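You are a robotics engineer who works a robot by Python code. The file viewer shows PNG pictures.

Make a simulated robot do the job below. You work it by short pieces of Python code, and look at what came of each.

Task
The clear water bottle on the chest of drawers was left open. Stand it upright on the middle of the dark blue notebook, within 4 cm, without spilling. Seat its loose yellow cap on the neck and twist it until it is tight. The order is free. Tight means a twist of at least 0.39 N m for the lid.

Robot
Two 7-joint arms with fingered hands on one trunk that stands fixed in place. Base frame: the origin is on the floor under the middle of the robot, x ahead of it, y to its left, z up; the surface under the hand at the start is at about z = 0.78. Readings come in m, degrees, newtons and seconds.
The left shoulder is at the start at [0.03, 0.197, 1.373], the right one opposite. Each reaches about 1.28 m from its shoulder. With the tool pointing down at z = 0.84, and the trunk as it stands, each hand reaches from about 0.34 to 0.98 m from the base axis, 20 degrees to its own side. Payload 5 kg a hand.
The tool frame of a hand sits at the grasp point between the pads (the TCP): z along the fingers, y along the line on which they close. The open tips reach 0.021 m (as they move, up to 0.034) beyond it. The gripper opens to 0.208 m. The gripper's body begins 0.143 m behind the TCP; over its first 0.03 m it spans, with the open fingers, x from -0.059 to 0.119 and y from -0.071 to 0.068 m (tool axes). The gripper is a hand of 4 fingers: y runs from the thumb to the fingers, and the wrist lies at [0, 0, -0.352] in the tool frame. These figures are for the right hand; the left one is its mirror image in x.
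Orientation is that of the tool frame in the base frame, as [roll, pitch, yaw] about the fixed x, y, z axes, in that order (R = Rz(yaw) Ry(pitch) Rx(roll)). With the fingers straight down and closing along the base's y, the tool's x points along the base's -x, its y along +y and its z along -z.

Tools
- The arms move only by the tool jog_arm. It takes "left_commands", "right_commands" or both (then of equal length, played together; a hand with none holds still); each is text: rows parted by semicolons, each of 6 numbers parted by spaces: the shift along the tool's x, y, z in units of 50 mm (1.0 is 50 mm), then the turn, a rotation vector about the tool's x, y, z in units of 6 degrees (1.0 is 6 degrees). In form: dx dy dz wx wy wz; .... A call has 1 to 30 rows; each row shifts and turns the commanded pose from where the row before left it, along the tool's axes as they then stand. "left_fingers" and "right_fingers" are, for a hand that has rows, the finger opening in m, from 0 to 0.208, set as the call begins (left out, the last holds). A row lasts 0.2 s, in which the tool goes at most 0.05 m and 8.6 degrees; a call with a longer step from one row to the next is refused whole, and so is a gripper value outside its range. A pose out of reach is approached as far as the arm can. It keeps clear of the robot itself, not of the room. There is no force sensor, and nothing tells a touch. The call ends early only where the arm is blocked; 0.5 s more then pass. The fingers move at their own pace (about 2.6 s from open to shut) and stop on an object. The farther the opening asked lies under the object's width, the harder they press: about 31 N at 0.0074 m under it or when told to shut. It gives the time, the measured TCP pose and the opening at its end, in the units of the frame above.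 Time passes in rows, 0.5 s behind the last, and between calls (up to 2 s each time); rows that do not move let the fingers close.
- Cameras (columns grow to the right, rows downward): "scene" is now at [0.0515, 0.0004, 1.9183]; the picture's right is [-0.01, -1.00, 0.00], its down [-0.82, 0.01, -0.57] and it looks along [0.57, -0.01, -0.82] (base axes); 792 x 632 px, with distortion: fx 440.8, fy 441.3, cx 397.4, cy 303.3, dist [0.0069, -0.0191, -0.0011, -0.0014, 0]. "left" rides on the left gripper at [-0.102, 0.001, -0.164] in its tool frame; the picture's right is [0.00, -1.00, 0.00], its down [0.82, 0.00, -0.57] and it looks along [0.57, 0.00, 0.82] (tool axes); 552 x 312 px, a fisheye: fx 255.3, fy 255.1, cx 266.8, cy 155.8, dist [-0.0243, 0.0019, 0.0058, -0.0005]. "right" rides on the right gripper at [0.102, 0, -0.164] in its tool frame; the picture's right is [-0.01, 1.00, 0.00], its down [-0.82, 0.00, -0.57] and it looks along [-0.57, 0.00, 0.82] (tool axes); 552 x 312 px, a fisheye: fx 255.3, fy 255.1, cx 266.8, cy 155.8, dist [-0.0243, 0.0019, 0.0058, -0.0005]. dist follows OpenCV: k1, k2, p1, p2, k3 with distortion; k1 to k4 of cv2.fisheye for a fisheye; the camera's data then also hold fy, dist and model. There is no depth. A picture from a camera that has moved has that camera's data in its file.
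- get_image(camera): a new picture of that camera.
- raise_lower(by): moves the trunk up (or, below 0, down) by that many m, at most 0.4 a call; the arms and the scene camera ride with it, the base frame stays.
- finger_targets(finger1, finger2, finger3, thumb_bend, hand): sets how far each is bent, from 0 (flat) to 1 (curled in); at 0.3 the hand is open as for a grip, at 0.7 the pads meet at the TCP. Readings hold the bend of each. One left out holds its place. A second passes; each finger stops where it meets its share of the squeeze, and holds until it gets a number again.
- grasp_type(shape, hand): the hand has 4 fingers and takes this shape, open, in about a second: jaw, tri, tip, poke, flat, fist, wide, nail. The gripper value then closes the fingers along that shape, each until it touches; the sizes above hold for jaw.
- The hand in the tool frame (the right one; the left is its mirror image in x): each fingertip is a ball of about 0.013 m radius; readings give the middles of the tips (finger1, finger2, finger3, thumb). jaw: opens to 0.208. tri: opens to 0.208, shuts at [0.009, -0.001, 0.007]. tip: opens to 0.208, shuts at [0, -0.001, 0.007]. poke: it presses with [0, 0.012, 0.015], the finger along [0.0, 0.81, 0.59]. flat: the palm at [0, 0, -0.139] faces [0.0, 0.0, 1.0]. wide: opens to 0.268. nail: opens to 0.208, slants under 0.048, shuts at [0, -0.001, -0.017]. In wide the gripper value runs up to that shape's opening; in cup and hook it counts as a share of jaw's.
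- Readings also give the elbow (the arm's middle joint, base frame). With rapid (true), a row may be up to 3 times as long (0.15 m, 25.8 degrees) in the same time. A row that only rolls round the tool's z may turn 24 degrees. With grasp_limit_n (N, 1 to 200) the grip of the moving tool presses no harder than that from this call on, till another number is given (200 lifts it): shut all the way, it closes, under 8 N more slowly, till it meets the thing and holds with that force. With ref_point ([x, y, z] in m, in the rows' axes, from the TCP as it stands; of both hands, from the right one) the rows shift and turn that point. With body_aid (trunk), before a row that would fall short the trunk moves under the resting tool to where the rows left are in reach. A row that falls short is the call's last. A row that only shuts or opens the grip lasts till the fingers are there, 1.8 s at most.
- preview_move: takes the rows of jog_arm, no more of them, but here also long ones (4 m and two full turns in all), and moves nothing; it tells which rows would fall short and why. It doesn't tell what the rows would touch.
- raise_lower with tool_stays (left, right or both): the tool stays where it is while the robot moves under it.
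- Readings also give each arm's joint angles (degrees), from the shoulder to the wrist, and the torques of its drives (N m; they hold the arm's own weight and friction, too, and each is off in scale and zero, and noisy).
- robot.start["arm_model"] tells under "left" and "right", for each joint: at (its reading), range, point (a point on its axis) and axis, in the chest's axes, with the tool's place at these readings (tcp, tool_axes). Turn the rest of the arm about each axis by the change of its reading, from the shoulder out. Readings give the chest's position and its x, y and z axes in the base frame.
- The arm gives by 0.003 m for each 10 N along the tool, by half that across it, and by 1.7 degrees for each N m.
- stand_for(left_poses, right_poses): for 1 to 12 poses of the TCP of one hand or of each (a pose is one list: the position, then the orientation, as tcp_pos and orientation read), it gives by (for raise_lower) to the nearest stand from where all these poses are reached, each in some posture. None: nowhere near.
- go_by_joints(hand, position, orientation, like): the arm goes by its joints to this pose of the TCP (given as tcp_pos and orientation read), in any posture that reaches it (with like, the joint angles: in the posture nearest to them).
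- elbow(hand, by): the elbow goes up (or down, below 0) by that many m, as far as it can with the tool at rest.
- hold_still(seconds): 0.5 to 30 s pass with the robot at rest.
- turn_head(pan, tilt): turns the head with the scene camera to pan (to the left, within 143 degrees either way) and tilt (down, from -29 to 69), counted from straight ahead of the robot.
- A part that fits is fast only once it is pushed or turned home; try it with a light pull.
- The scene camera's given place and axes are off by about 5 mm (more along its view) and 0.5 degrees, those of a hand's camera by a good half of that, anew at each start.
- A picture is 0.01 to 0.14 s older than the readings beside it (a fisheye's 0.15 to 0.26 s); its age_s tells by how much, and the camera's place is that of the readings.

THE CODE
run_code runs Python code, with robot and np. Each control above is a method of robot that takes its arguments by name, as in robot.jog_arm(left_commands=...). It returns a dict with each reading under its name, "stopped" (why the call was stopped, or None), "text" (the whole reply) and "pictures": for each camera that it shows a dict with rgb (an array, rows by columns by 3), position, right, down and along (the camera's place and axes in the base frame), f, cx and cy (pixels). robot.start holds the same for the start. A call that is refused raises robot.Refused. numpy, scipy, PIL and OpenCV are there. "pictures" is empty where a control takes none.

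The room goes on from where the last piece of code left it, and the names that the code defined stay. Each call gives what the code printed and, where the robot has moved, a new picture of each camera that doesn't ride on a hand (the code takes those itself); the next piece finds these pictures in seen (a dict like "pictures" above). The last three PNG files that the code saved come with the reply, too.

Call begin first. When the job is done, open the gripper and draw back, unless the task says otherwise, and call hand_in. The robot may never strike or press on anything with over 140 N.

Request:
begin()

```text
The code runs in /workdir/runs/start0.
time_s: 0.0
left_tcp_pos: [0.5949, 0.3852, 1.1856]
left_orientation: [180.0, 0.1, 179.9]
left_finger_gap: 0.2077
left_shape: jaw
left_bend: [0.3, 0.3, 0.3, 0.3]
left_fingertips: [[-0.037, 0.1179, 0.0077], [0.0004, 0.1176, 0.0082], [0.0367, 0.117, 0.0079], [0.0, -0.12, 0.0062]]
left_joint angles: [5.8, 17.6, -7.4, 107.7, -22.1, 52.2, 90.5]
left_joint torques: [-12.49, -35.55, 7.57, -13.23, -0.48, -0.11, 0.65]
left_elbow: [0.2155, 0.3707, 1.7795]
right_tcp_pos: [0.733, -0.168, 1.1521]
right_orientation: [-179.9, 0.0, 179.9]
right_finger_gap: 0.208
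right_shape: jaw
right_bend: [0.3, 0.3, 0.3, 0.3]
right_fingertips: [[0.0368, 0.1162, 0.0092], [0.0002, 0.1162, 0.0091], [-0.0371, 0.1156, 0.0091], [-0.0004, -0.1194, 0.006]]
right_joint angles: [6.0, 38.5, 17.5, 90.1, -35.7, 60.9, -61.9]
right_joint torques: [-19.66, -54.77, 8.21, -14.14, -0.13, 0.33, 0.13]
right_elbow: [0.3601, -0.3347, 1.6936]
trunk travel left (down, up): [-0.225, 0.265]
chest position: [0.005, 0.001, 1.3704]
chest axes: [[1.0, 0.0, -0.004], [0.0, 1.0, -0.0006], [0.004, 0.0006, 1.0]]
head pan, tilt: [-0.7, 55.2]
at 0 s; pictures: scene
```

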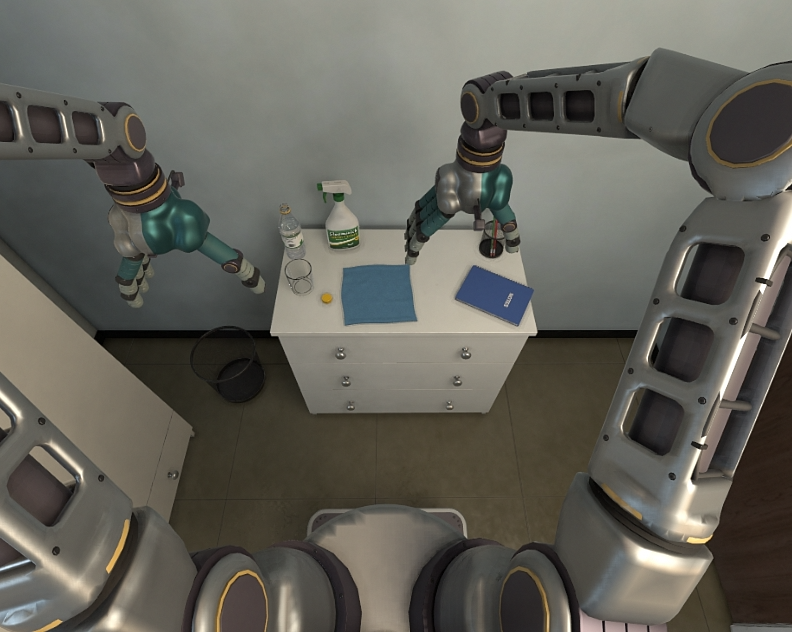

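```python
import numpy as np, cv2, json
from PIL import Image
print(robot.start.keys())
print({k:v for k,v in robot.start.items() if k not in('pictures','text')})
p=robot.start['pictures']['scene']
print({k:v for k,v in p.items() if k!='rgb'})
def save(rgb,name,box=None,s=1):
    im=Image.fromarray(np.asarray(rgb).astype(np.uint8))
    if box: im=im.crop(box)
    im=im.resize((int(im.width*s),int(im.height*s)),Image.LANCZOS)
    im.save(name)
save(p['rgb'],'a.png',(250,160,560,350),4)
L=robot.get_image(camera='left'); R=robot.get_image(camera='right')
print(L.keys()); print(L['text'])
save(L['pictures']['left']['rgb'],'l.png',None,2)
save(R['pictures']['right']['rgb'],'r.png',None,2)
```

```text
dict_keys(['stopped', 'text', 'time_s', 'left_tcp_pos', 'left_orientation', 'left_finger_gap', 'left_shape', 'left_bend', 'left_fingertips', 'left_joint angles', 'left_joint torques', 'left_elbow', 'right_tcp_pos', 'right_orientation', 'right_finger_gap', 'right_shape', 'right_bend', 'right_fingertips', 'right_joint angles', 'right_joint torques', 'right_elbow', 'trunk travel left (down, up)', 'chest position', 'chest axes', 'head pan, tilt', 'pictures', 'arm_model'])
{'stopped': None, 'time_s': 0.0, 'left_tcp_pos': [0.5949, 0.3852, 1.1856], 'left_orientation': [180.0, 0.1, 179.9], 'left_finger_gap': 0.2077, 'left_shape': 'jaw', 'left_bend': [0.3, 0.3, 0.3, 0.3], 'left_fingertips': [[-0.037, 0.1179, 0.0077], [0.0004, 0.1176, 0.0082], [0.0367, 0.117, 0.0079], [0.0, -0.12, 0.0062]], 'left_joint angles': [5.8, 17.6, -7.4, 107.7, -22.1, 52.2, 90.5], 'left_joint torques': [-12.49, -35.55, 7.57, -13.23, -0.48, -0.11, 0.65], 'left_elbow': [0.2155, 0.3707, 1.7795], 'right_tcp_pos': [0.733, -0.168, 1.1521], 'right_orientation': [-179.9, 0.0, 179.9], 'right_finger_gap': 0.208, 'right_shape':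 'jaw', 'right_bend': [0.3, 0.3, 0.3, 0.3], 'right_fingertips': [[0.0368, 0.1162, 0.0092], [0.0002, 0.1162, 0.0091], [-0.0371, 0.1156, 0.0091], [-0.0004, -0.1194, 0.006]], 'right_joint angles': [6.0, 38.5, 17.5, 90.1, -35.7, 60.9, -61.9], 'right_joint torques': [-19.66, -54.77, 8.21, -14.14, -0.13, 0.33, 0.13], 'right_elbow': [0.3601, -0.3347, 1.6936], 'trunk travel left (down, up)': [-0.225, 0.265], 'chest position': [0.005, 0.001, 1.3704], 'chest axes': [[1.0, 0.0, -0.004], [0.0, 1.0, -0.0006], [0.004, 0.0006, 1.0]], 'head pan, tilt': [-0.7, 55.2], 'arm_model': {'left': {'at': [5.8, 17.65, -7.39, 107.66, -22.06, 52.21, 90.45], 'range': [[-129.0, 129.0], [-84.0, 118.0], [-147.0, 147.0], [2.0, 147.0], [-164.0, 164.0], [-115.0, 115.0], [-172.0, 172.0]], 'point': [[0.0252, 0.1351, -0.1653], [0.0246, 0.196, 0.0019], [0.0673, 0.2469, 0.1291], [0.2072, 0.3704, 0.4106], [0.3438, 0.3856, 0.3565], [0.5824, 0.3838, 0.1741], [0.5829, 0.3838, 0.1041]], 'axis': [[-0.0037, 0.3423, 0.9396], [-0.0996, 0.9348, -0.3409], [-0.2981, -0.3549, -0.8861], [-0.2208, 0.9288, -0.2977], [-0.7944, 0.0058, 0.6073], [0.0078, 1.0, 0.0006], [-0.0069, -0.0006, 1.0]], 'slides': [False, False, False, False, False, False, False], 'tcp': [0.5848, 0.384, -0.1781], 'tool_axes': [[-1.0, -0.0001, -0.0069], [-0.0001, 1.0, 0.0006], [0.0069, 0.0006, -1.0]]}, 'right': {'at': [6.04, 38.54, 17.46, 90.08, -35.73, 60.87, -61.92], 'range': [[-129.0, 129.0], [-84.0, 118.0], [-147.0, 147.0], [2.0, 147.0], [-164.0, 164.0], [-115.0, 115.0], [-172.0, 172.0]], 'point': [[0.0252, -0.1366, -0.1655], [0.0246, -0.1978, 0.0017], [0.1131, -0.2452, 0.1042], [0.3531, -0.3381, 0.3228], [0.4892, -0.2942, 0.2856], [0.7218, -0.1707, 0.1413], [0.7223, -0.1707, 0.0713]], 'axis': [[0.0037, 0.3435, -0.9392], [0.1039, 0.9339, 0.342], [0.6169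, -0.3303, 0.7145], [-0.1349, 0.8499, 0.5094], [0.7745, 0.4111, -0.4807], [-0.4704, 0.8824, -0.0033], [0.0077, 0.0003, -1.0]], 'slides': [False, False, False, False, False, False, False], 'tcp': [0.7245, -0.1706, -0.2109], 'tool_axes': [[-1.0, 0.0003, -0.0077], [0.0003, 1.0, 0.0003], [0.0077, 0.0003, -1.0]]}}}
{'position': array([5.1500e-02, 4.0000e-04, 1.9183e+00]), 'right': array([-1.260e-02, -9.999e-01,  7.000e-04]), 'down': array([-0.8231,  0.01  , -0.5677]), 'along': array([ 0.5677, -0.0078, -0.8232]), 'f': 440.8, 'cx': 397.4, 'cy': 303.3, 'fy': 441.3, 'dist': array([ 0.0069, -0.0191, -0.0011, -0.0014,  0.    ]), 'model': 'radial', 'age_s': 0.024}
dict_keys(['stopped', 'text', 'taken', 'pictures'])
taken
at 0 s; pictures: a.png, l.png, r.png
```

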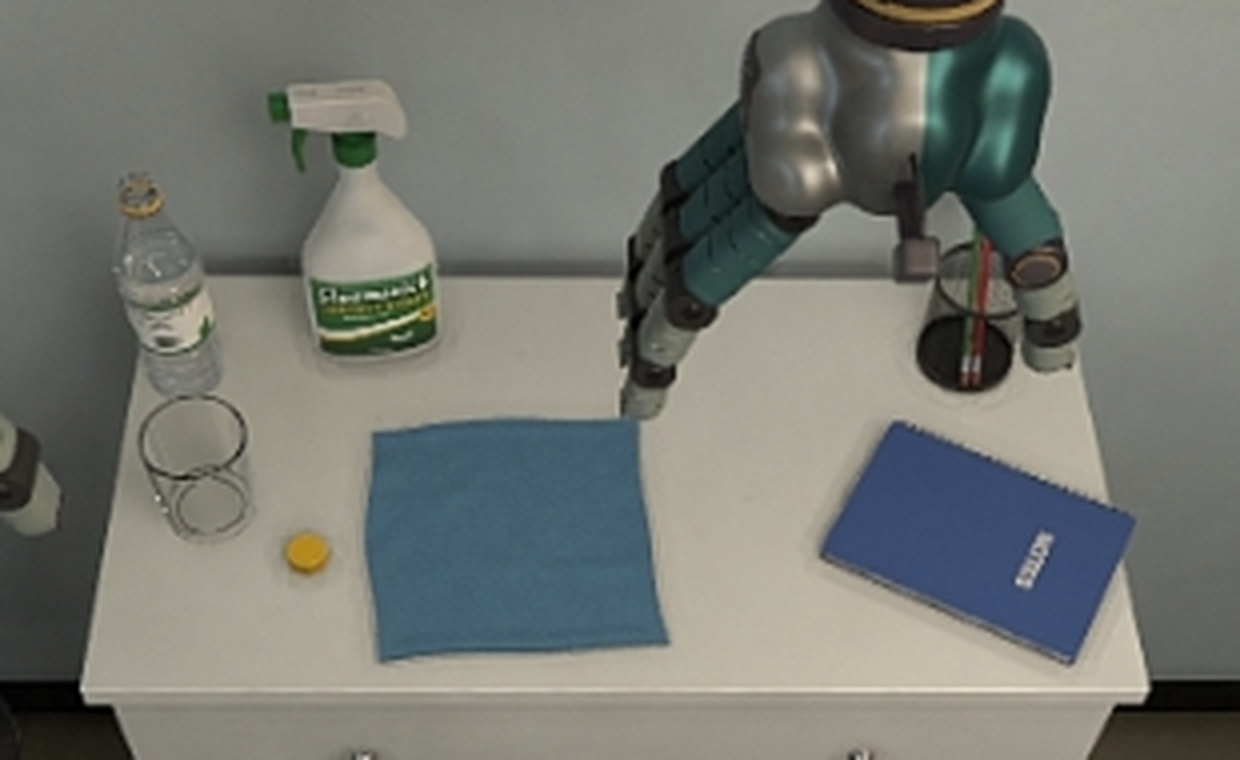

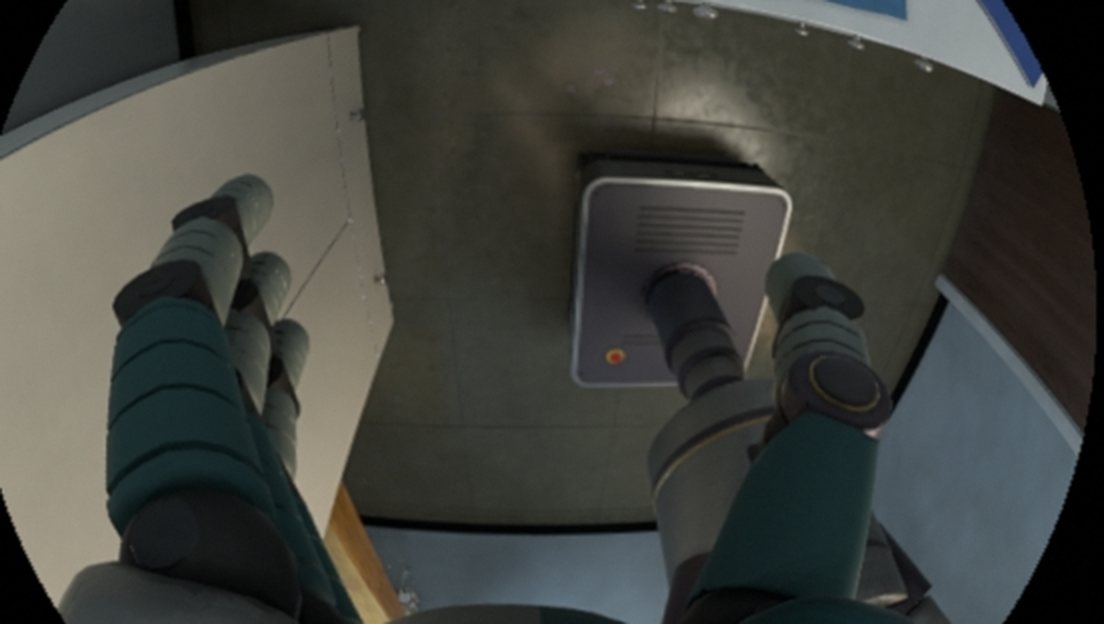

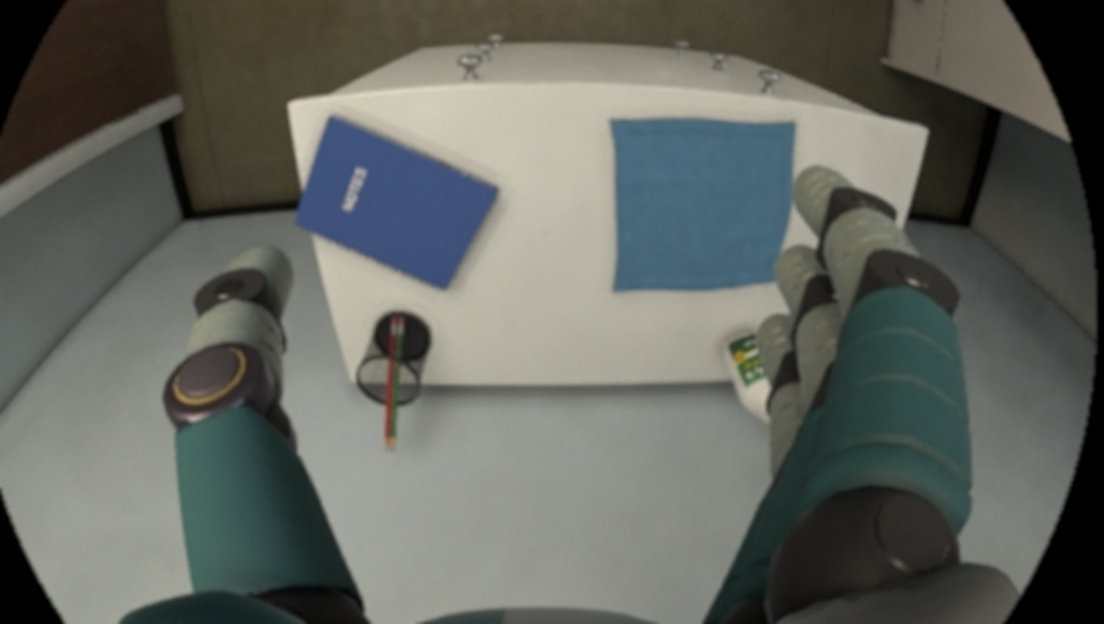

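```python
from scipy.spatial.transform import Rotation as Rot
def ray(p,u,v):
    K=np.array([[p['f'],0,p['cx']],[0,p.get('fy',p['f']),p['cy']],[0,0,1.]])
    pt=np.array([[[u,v]]],float)
    if p['model']=='radial': n=cv2.undistortPoints(pt,K,np.array(p['dist'],float))[0,0]
    else: n=cv2.fisheye.undistortPoints(pt,K,np.array(p['dist'],float)[:4].reshape(4,1))[0,0]
    d=n[0]*np.array(p['right'])+n[1]*np.array(p['down'])+np.array(p['along'])
    return np.array(p['position']),d/np.linalg.norm(d)
def onz(p,u,v,z):
    o,d=ray(p,u,v); return o+d*(z-o[2])/d[2]
def proj(p,X):
    X=np.atleast_2d(np.array(X,float))-np.array(p['position'])
    C=np.stack([X@np.array(p['right']),X@np.array(p['down']),X@np.array(p['along'])],1)
    K=np.array([[p['f'],0,p['cx']],[0,p.get('fy',p['f']),p['cy']],[0,0,1.]])
    if p['model']=='radial': uv=cv2.projectPoints(C,np.zeros(3),np.zeros(3),K,np.array(p['dist'],float))[0][:,0]
    else: uv=cv2.fisheye.projectPoints(C[:,None,:],np.zeros(3),np.zeros(3),K,np.array(p['dist'],float)[:4])[0][:,0]
    return uv
def tri(obs):
    A=np.zeros((3,3));b=np.zeros(3);rs=[]
    for p,u,v in obs:
        o,d=ray(p,u,v);M=np.eye(3)-np.outer(d,d);A+=M;b+=M@o;rs.append((o,M))
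    X=np.linalg.solve(A,b)
    return X,[round(float(np.linalg.norm(M@(X-o))),4) for o,M in rs]
np.set_printoptions(precision=4,suppress=True,linewidth=160)
S0=p; R0=R['pictures']['right']; L0=L['pictures']['left']
print({k:v for k,v in R0.items() if k!='rgb'})
def sc(x,y): return (250+(x+.5)/4-.5,160+(y+.5)/4-.5)
def rc(x,y): return ((x+.5)/2-.5,(y+.5)/2-.5)
for n,a,b in [('nb1',(897,422),(446,289)),('nb2',(1135,517),(296,223)),('nb3',(1073,657),(333,116)),('nb4',(822,552),(498,188)),('cloth1',(379,661),(795,122)),('cloth2',(669,643),(611,120)),('cloth3',(637,419),(615,291)),('topFL',(81,690),(927,129)),('topFR',(1149,690),(289,103))]:
    print(n,tri([(S0,*sc(*a)),(R0,*rc(*b))]),onz(S0,*sc(*a),0.78))
for n,a,z in [('cap',(307,550),0.79),('bottle base',(186,370),0.78),('glass base',(212,505),0.78),('spray',(378,335),0.78),('pencup',(965,355),0.78),('back',(600,277),0.78)]:
    print(n,onz(S0,*sc(*a),z))
for z in [0.95,0.98,1.0,1.02]: print(z,onz(S0,*sc(137,186),z))
```

```text
{'position': array([ 0.6322, -0.1673,  1.3174]), 'right': array([ 0.0041,  1.    , -0.002 ]), 'down': array([ 0.8204, -0.0022,  0.5718]), 'along': array([ 0.5718, -0.0039, -0.8204]), 'f': 255.3, 'cx': 266.8, 'cy': 155.8, 'fy': 255.1, 'dist': array([-0.0243,  0.0019,  0.0058, -0.0005]), 'model': 'fisheye', 'age_s': 0.235}
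nb1 (array([ 0.9176, -0.2551,  0.8652]), [0.0075, 0.0075]) [ 0.9879 -0.2676  0.78  ]
nb2 (array([ 0.8361, -0.422 ,  0.853 ]), [0.0031, 0.0031]) [ 0.8872 -0.4479  0.78  ]
nb3 (array([ 0.7297, -0.3664,  0.8266]), [0.0057, 0.0057]) [ 0.756  -0.3759  0.78  ]
nb4 (array([ 0.825 , -0.1965,  0.8198]), [0.0103, 0.0103]) [ 0.8561 -0.1934  0.78  ]
cloth1 (array([0.7494, 0.1436, 0.7779]), [0.0119, 0.0119]) [0.759  0.1514 0.78  ]
cloth2 (array([ 0.761 , -0.078 ,  0.7876]), [0.0111, 0.0111]) [ 0.7725 -0.0691  0.78  ]
cloth3 (array([ 0.9978, -0.0573,  0.7606]), [0.011, 0.011]) [ 0.9937 -0.0507  0.78  ]
topFL (array([0.7273, 0.3667, 0.7721]), [0.0134, 0.0134]) [0.7361 0.373  0.78  ]
topFR (array([ 0.7113, -0.4227,  0.8108]), [0.006, 0.006]) [ 0.7262 -0.4282  0.78  ]
cap [0.8558 0.2122 0.79  ]
bottle base [1.0519 0.3315 0.78  ]
glass base [0.9082 0.2939 0.78  ]
spray [1.09   0.1705 0.78  ]
pencup [ 1.0612 -0.3342  0.78  ]
back [ 1.1567 -0.0224  0.78  ]
0.95 [1.0934 0.3426 0.95  ]
0.98 [1.0611 0.332  0.98  ]
1.0 [1.0396 0.3249 1.    ]
1.02 [1.0181 0.3179 1.02  ]
at 0 s; pictures: none, as the robot has not moved
```

```python
ST=dict(robot.start)
def upd(r):
    for k,v in r.items():
        if k not in('pictures',): ST[k]=v
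    if r.get('stopped'): print('STOPPED:',r['stopped'])
    return r
def pose(h):
    return np.array(ST[h+'_tcp_pos'],float),Rot.from_euler('xyz',ST[h+'_orientation'],degrees=True)
def rpy(R): return [float(x) for x in R.as_euler('xyz',degrees=True)]
def rows_between(p0,R0,p1,R1,step=0.03,astep=6,nmin=1,ease=False):
    rv=(R0.inv()*R1).as_rotvec()
    n=max(nmin,int(np.ceil(np.linalg.norm(p1-p0)/step)),int(np.ceil(np.degrees(np.linalg.norm(rv))/astep)))
    if ease:
        n=int(np.ceil(n*1.5))+1; s=np.linspace(0,1,n+1); s=s*s*(3-2*s)
    else: s=np.linspace(0,1,n+1)
    rows=[]
    for i in range(n):
        Ri=R0*Rot.from_rotvec(rv*s[i])
        d=Ri.inv().apply((p1-p0)*(s[i+1]-s[i]))/0.05
        w=np.degrees(rv*(s[i+1]-s[i]))/6
        rows.append(list(d)+list(w))
    return rows
def fmt(rows): return '; '.join(' '.join('%.5f'%x for x in r) for r in rows)
def path_rows(h,wps,**k):
    p0,R0=pose(h);rows=[]
    for p1,R1 in wps:
        p1=p0 if p1 is None else np.array(p1,float); R1=R0 if R1 is None else R1
        rows+=rows_between(p0,R0,p1,R1,**k);p0,R0=p1,R1
    return rows
def prev(h,wps):
    rows=path_rows(h,wps,step=0.08,astep=15)
    r=robot.preview_move(**{h+'_commands':fmt(rows)}); print(r['text']); return r
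def show(h):
    print(h,ST[h+'_tcp_pos'],ST[h+'_orientation'],'gap',ST[h+'_finger_gap'],'q',ST[h+'_joint angles'],'tq',ST[h+'_joint torques'],'elbow',ST[h+'_elbow'],'chest',ST['chest position'])
def run_rows(h,rows,fingers=None,**kw):
    for i in range(0,len(rows),30):
        a={h+'_commands':fmt(rows[i:i+30])}; a.update(kw)
        if fingers is not None and i==0: a[h+'_fingers']=fingers
        r=upd(robot.jog_arm(**a))
        if r.get('stopped'): print(r['text']); break
    return r
def move(h,wps,fingers=None,step=0.03,astep=6,ease=False,quiet=False,**kw):
    r=run_rows(h,path_rows(h,wps,step=step,astep=astep,ease=ease),fingers,**kw)
    if not quiet: show(h)
    return r
def Rside(yaw,tilt):
    # left hand: camera up. z points to yaw, tilted down by tilt
    y,t=np.radians([yaw,tilt])
    z=np.array([np.cos(y)*np.cos(t),np.sin(y)*np.cos(t),-np.sin(t)])
    yy=np.array([-np.sin(y),np.cos(y),0]); x=np.cross(yy,z)
    return Rot.from_matrix(np.stack([x,yy,z],1))
def pic(c,name=None,s=2,box=None):
    p=robot.get_image(camera=c)['pictures'][c]
    p=dict(p)
    if c!='scene': p['tool']=pose(c)
    if name: save(p['rgb'],name,box,s)
    return p
R0['tool']=pose('right'); L0['tool']=pose('left')
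print(rpy(Rside(-30,30)))
prev('left',[([0.85,0.42,1.10],Rside(-30,25))])
for yaw in (-30,-45,-60,-75):
  for tilt in (0,20):
    a=[1.05,0.33,0.9]+rpy(Rside(yaw,tilt)); b=[0.87,-0.32,0.92]+rpy(Rside(yaw,tilt))
    print(yaw,tilt,robot.stand_for(left_poses=[a])['text'],'|',robot.stand_for(left_poses=[b])['text'])
print(robot.stand_for(right_poses=[[0.856,0.212,0.80,180,0,180]])['text'])
```

```text
[-179.99999999999997, 60.00000000000001, 150.0]
every row is in reach
left fingertips at the last pose, as now bent (base frame): [[0.926, 0.51, 1.132], [0.913, 0.518, 1.098], [0.899, 0.526, 1.065], [0.793, 0.313, 1.099]]
solution.py:74: UserWarning: Gimbal lock detected. Setting third angle to zero since it is not possible to uniquely determine all angles.
-30 0 by: -0.2 | by: -0.1
-30 20 by: -0.2 | by: 0.0
-45 0 by: None | by: -0.1
-45 20 by: None | by: 0.0
-60 0 by: None | by: -0.1
-60 20 by: None | by: 0.0
-75 0 by: None | by: -0.1
-75 20 by: None | by: 0.0
by: None
at 0 s; pictures: scene
```

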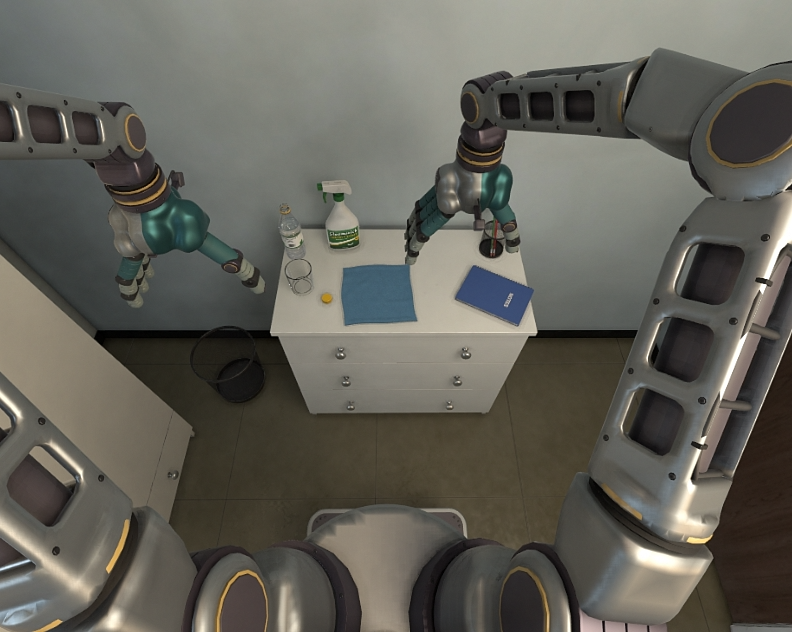

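```python
print('cabinet corner',onz(S0,192,433,0.0), 'wall',onz(S0,150,335,0.0),onz(S0,600,337,0.0))
move('left',[([0.82,0.42,1.12],Rside(-30,25))],step=0.03,astep=6)
upd(robot.hold_still(seconds=0.5)); show('left')
L1=pic('left','l.png',2.5)
```

```text
cabinet corner [0.6938 0.8917 0.    ] wall [1.1952 1.2269 0.    ] [ 1.1559 -1.0343  0.    ]
left [0.8171, 0.4216, 1.122] [-179.7, 64.7, 150.4] gap 0.2077 q [78.4, 55.1, 59.4, 102.9, 23.9, 12.3, -19.5] tq [-12.8, -44.9, 26.96, -2.14, 0.45, 1.36, 0.25] elbow [0.1497, 0.651, 1.4811] chest [0.0049, 0.0034, 1.3729]
left [0.8173, 0.4217, 1.1217] [-179.6, 64.7, 150.4] gap 0.2077 q [78.3, 55.1, 59.4, 102.9, 23.9, 12.4, -19.5] tq [-12.39, -44.8, 26.65, -1.97, 0.44, 1.44, 0.33] elbow [0.1496, 0.6492, 1.4817] chest [0.0051, 0.0035, 1.3728]
at 4 s; pictures: scene, l.png
```

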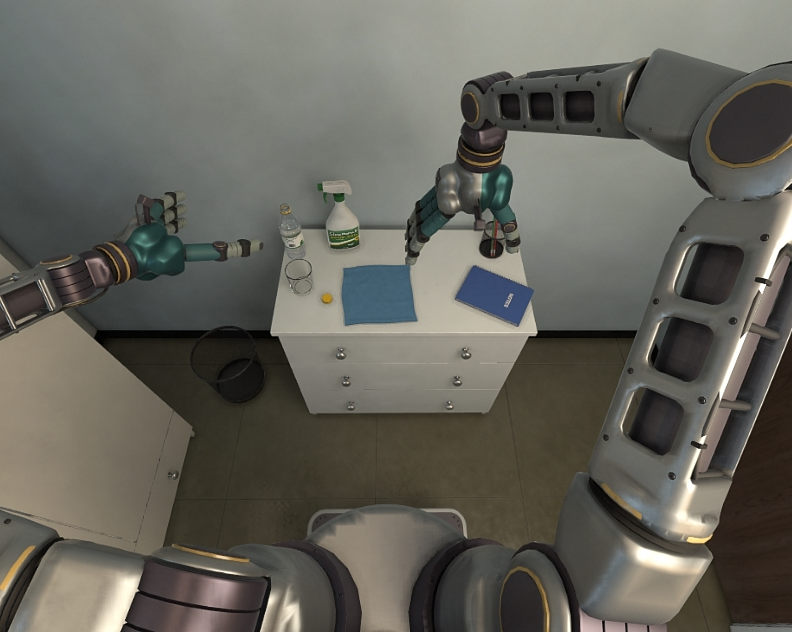

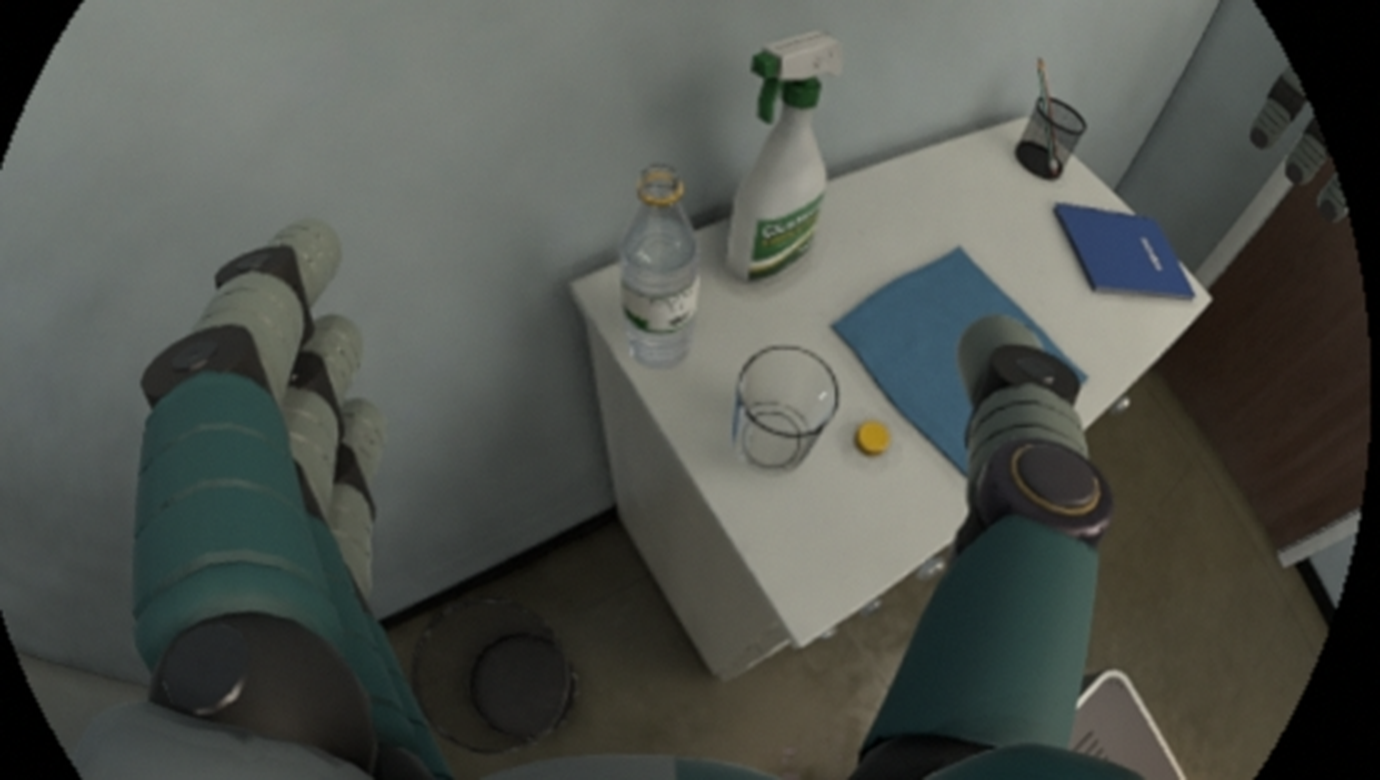

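```python
S1=seen['scene']
def goto(h,p,R,tol=0.0012,**k):
    move(h,[(p,R)],quiet=True,**k)
    for i in range(2):
        p0,Rr=pose(h)
        if np.linalg.norm(p0-np.array(p))>tol or np.degrees((Rr.inv()*R).magnitude())>0.5:
            kk={a:b for a,b in k.items() if a not in('fingers','ease')}
            move(h,[(p,R)],quiet=True,**kk)
    show(h)
goto('left',[0.80,0.22,1.10],Rside(10,20))
upd(robot.hold_still(seconds=0.5))
L2=pic('left','l2.png',2.5)
goto('left',[0.86,0.30,1.04],Rside(-20,15))
upd(robot.hold_still(seconds=0.5))
L3=pic('left','l3.png',2.5)
```

```text
left [0.8007, 0.2196, 1.1001] [-179.9, 70.0, -169.7] gap 0.2078 q [63.2, 94.8, 70.9, 130.4, -2.2, -83.2, -10.6] tq [-13.62, -32.39, 25.12, 12.41, -5.14, 0.94, 0.34] elbow [0.2812, 0.5601, 1.1819] chest [0.0056, -0.0006, 1.3697]
left [0.86, 0.298, 1.0388] [-179.7, 75.1, 160.2] gap 0.2078 q [78.5, 85.8, 68.1, 109.8, -5.4, -16.3, -12.0] tq [-12.9, -36.89, 29.19, 11.0, -2.07, 0.8, 0.16] elbow [0.1671, 0.6358, 1.2308] chest [0.006, 0.0023, 1.3714]
at 12 s; pictures: scene, l2.png, l3.png
```

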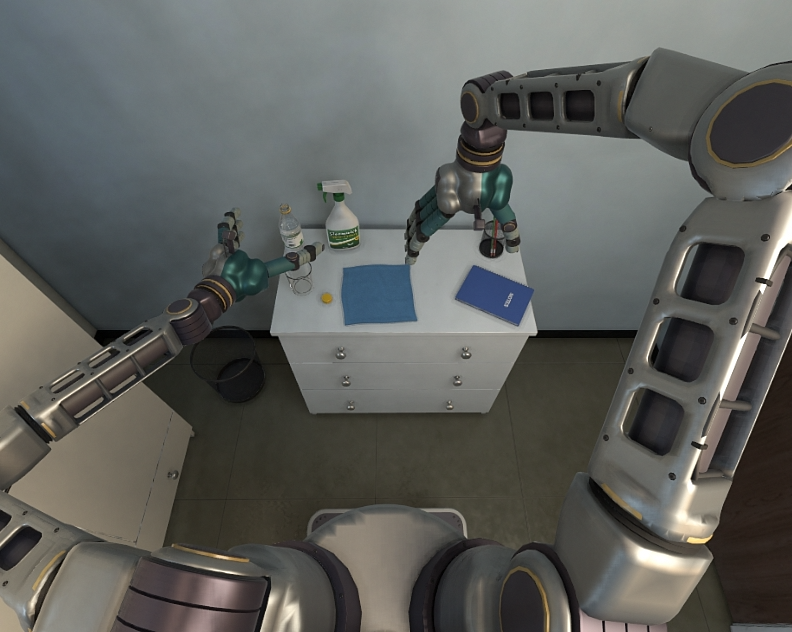

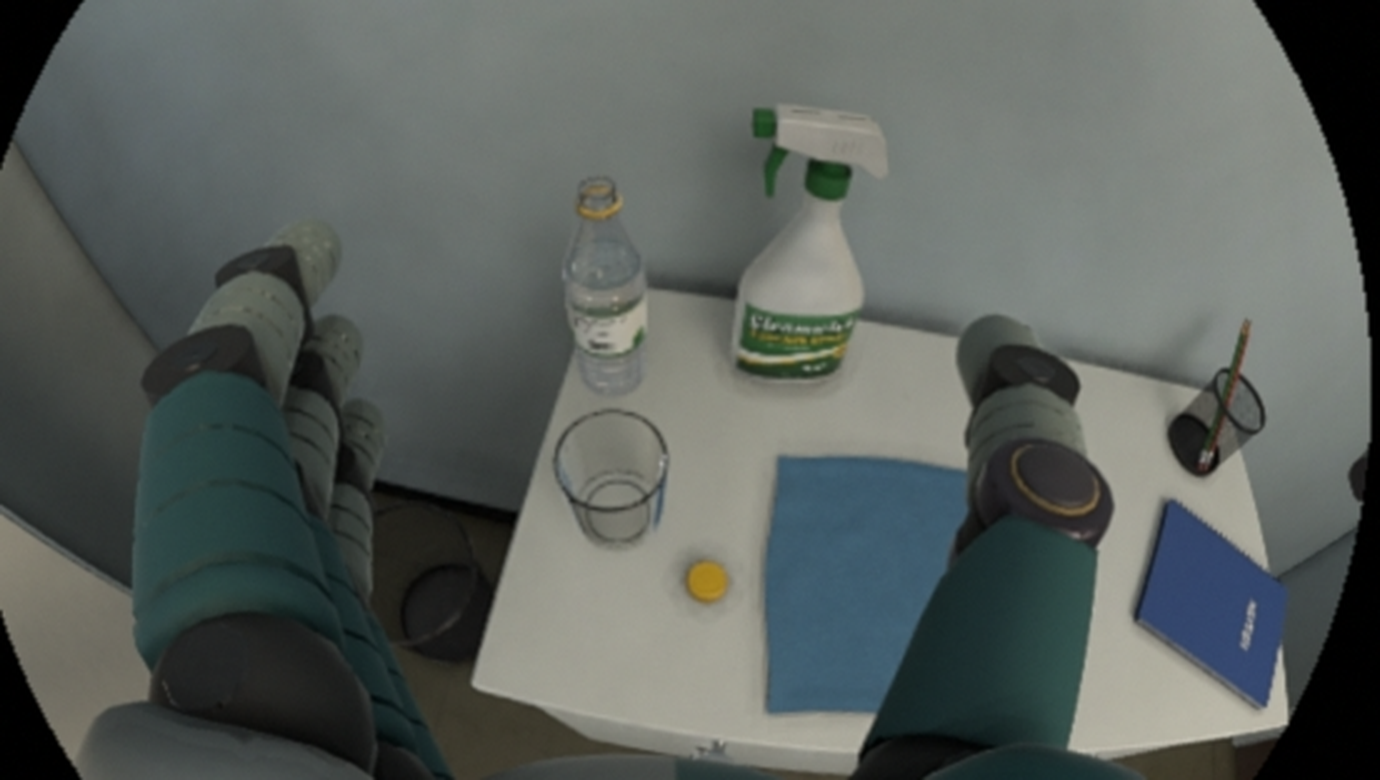

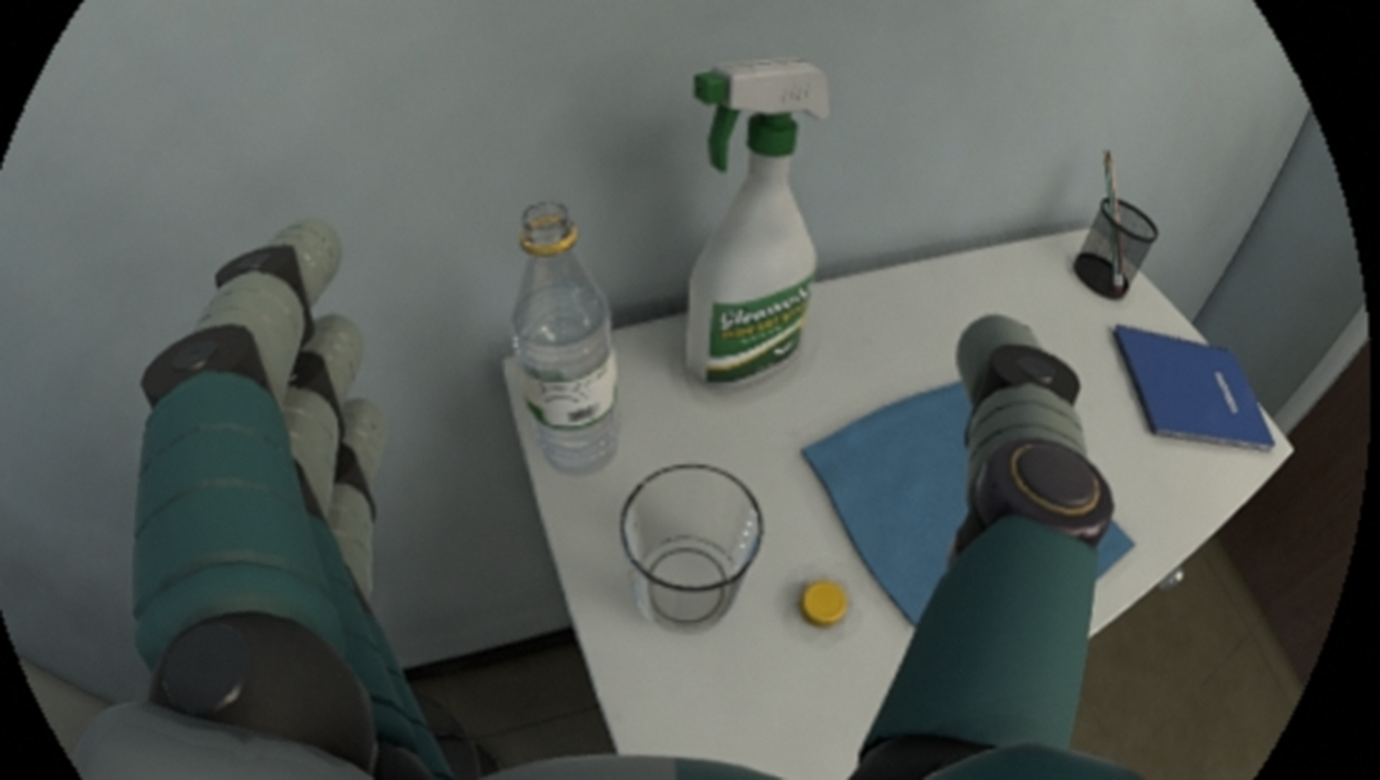

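```python
def h(x,y,s=2.5): return ((x+.5)/s-.5,(y+.5)/s-.5)
OBS={
'cap':[(L1,*h(873,436)),(L2,*h(707,580)),(L3,*h(825,601)),(S0,*sc(307,550))],
'mouth':[(L1,*h(659,177)),(L2,*h(596,188)),(L3,*h(545,215)),(S0,*sc(136,185))],
'clothBL':[(L1,*h(832,326)),(L2,*h(778,456)),(L3,*h(801,452)),(S0,*sc(372,433))],
'clothFR':[(L1,*h(1087,377)),(L3,*h(1135,544)),(S0,*sc(669,643)),(R0,*rc(611,120))],
'clothFL':[(L2,*h(767,713)),(S0,*sc(379,661)),(R0,*rc(795,122))],
'clothBR':[(L1,*h(960,247)),(S0,*sc(637,419)),(R0,*rc(615,291))],
'nb1':[(L1,*h(1055,205)),(L2,*h(1170,500)),(L3,*h(1115,326)),(S0,*sc(897,422)),(R0,*rc(446,289))],
'nb2':[(L1,*h(1154,218)),(L2,*h(1287,586)),(L3,*h(1231,350)),(S0,*sc(1135,517)),(R0,*rc(296,223))],
'nb3':[(L1,*h(1194,294)),(L2,*h(1266,702)),(L3,*h(1274,445)),(S0,*sc(1073,657)),(R0,*rc(333,116))],
'nb4':[(L1,*h(1094,288)),(L2,*h(1139,616)),(L3,*h(1155,431)),(S0,*sc(822,552)),(R0,*rc(498,188))],
'topFL':[(L1,*h(800,645)),(L2,*h(473,685)),(S0,*sc(81,690)),(R0,*rc(927,129))],
'topFR':[(L1,*h(1212,298)),(L2,*h(1289,724)),(L3,*h(1293,449)),(S0,*sc(1149,690)),(R0,*rc(289,103))],
'topBL':[(L1,*h(570,285)),(L3,*h(503,362))],
'glassrim':[(L1,*h(787,390)),(L2,*h(612,459)),(L3,*h(692,526)),(S0,*sc(193,436))],
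'nozzle':[(L1,*h(763,67)),(L2,*h(762,124)),(L3,*h(708,87)),(S0,*sc(278,106))],
}
for k,o in OBS.items():
    oo=[x for x in o if x[0] is not S0 and x[0] is not R0]
    print(k,tri(oo) if len(oo)>1 else '',tri(o))
```

```text
cap (array([0.8382, 0.1966, 0.7914]), [0.0009, 0.0015, 0.0011]) (array([0.8339, 0.204 , 0.8124]), [0.0043, 0.0078, 0.0007, 0.0058])
mouth (array([1.0221, 0.3107, 0.9909]), [0.0008, 0.0004, 0.0011]) (array([1.0203, 0.314 , 0.9987]), [0.0047, 0.007, 0.0062, 0.0169])
clothBL (array([0.9564, 0.1543, 0.7861]), [0.0003, 0.0003, 0.0005]) (array([0.9485, 0.1625, 0.8066]), [0.004, 0.0073, 0.0036, 0.0088])
clothFR (array([ 0.7662, -0.1558,  0.7139]), [0.0004, 0.0004]) (array([ 0.7615, -0.0778,  0.7856]), [0.0011, 0.0008, 0.0112, 0.0111])
clothFL  (array([0.7448, 0.1398, 0.7862]), [0.0029, 0.0134, 0.011])
clothBR  (array([ 0.9753, -0.0596,  0.7883]), [0.0038, 0.013, 0.0106])
nb1 (array([ 0.9657, -0.271 ,  0.7871]), [0.0005, 0.0016, 0.0021]) (array([ 0.9672, -0.2705,  0.7897]), [0.0032, 0.0043, 0.001, 0.0118, 0.0084])
nb2 (array([ 0.8701, -0.4502,  0.7907]), [0.0003, 0.0009, 0.001]) (array([ 0.8695, -0.4482,  0.7937]), [0.0015, 0.002, 0.0019, 0.0092, 0.0109])
nb3 (array([ 0.7439, -0.3838,  0.7875]), [0.0007, 0.0003, 0.001]) (array([ 0.7433, -0.3778,  0.7926]), [0.0016, 0.0004, 0.0021, 0.0078, 0.01])
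nb4 (array([ 0.8408, -0.2073,  0.7809]), [0.0004, 0.0001, 0.0004]) (array([ 0.8396, -0.1996,  0.7887]), [0.0021, 0.0018, 0.0015, 0.0119, 0.0108])
topFL (array([0.7215, 0.3536, 0.7788]), [0.0012, 0.0012]) (array([0.7221, 0.3566, 0.7832]), [0.0021, 0.0045, 0.0168, 0.0117])
topFR (array([ 0.7201, -0.4443,  0.7734]), [0.0009, 0.0023, 0.0015]) (array([ 0.7205, -0.4337,  0.7816]), [0.0015, 0.0033, 0.0026, 0.0078, 0.0099])
topBL (array([1.1409, 0.3526, 0.7711]), [0.0001, 0.0001]) (array([1.1409, 0.3526, 0.7711]), [0.0001, 0.0001])
glassrim (array([0.8869, 0.275 , 0.8673]), [0.0007, 0.0007, 0.0008]) (array([0.8802, 0.2802, 0.8882]), [0.0048, 0.0093, 0.0035, 0.0103])
nozzle (array([1.0538, 0.2048, 1.0367]), [0.0008, 0.0005, 0.0011]) (array([1.0548, 0.2079, 1.042 ]), [0.0054, 0.0064, 0.005, 0.0163])
at 12 s; pictures: none, as the robot has not moved
```

```python
def Rdown(yaw): return Rot.from_euler('xyz',[180,0,yaw],degrees=True)
goto('left',[0.76,0.42,1.08],Rside(-35,12))
goto('right',[0.76,-0.06,1.05],Rdown(180+35))
upd(robot.hold_still(seconds=0.5))
R1=pic('right','r1.png',2.5)
goto('right',[0.78,-0.12,1.03],Rdown(180-40))
upd(robot.hold_still(seconds=0.5))
R2=pic('right','r2.png',2.5)
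L4=pic('left','l4.png',2.5)
```

```text
left [0.7612, 0.42, 1.0791] [-179.6, 78.6, 145.4] gap 0.2078 q [92.4, 79.4, 72.8, 101.7, -5.6, 22.1, -13.1] tq [-9.98, -40.92, 29.15, 8.9, 1.53, 0.94, 0.45] elbow [0.052, 0.6684, 1.2812] chest [0.0056, 0.0022, 1.3701]
right [0.7589, -0.0607, 1.0496] [-180.0, 0.1, -145.6] gap 0.208 q [3.0, 52.4, 21.3, 85.1, -44.5, 57.7, -84.6] tq [-20.88, -58.82, 9.46, -11.34, 0.02, 0.54, -0.1] elbow [0.4371, -0.2894, 1.6116] chest [0.0048, 0.0034, 1.3705]
right [0.7799, -0.119, 1.03] [179.7, 0.0, 140.2] gap 0.208 q [-1.7, 51.7, 6.1, 82.6, -31.7, 52.0, -23.5] tq [-22.03, -59.81, 7.22, -11.72, -0.05, 0.08, 0.12] elbow [0.4308, -0.2716, 1.6246] chest [0.0051, 0.0024, 1.371]
at 24 s; pictures: scene, r1.png, r2.png, l4.png
```

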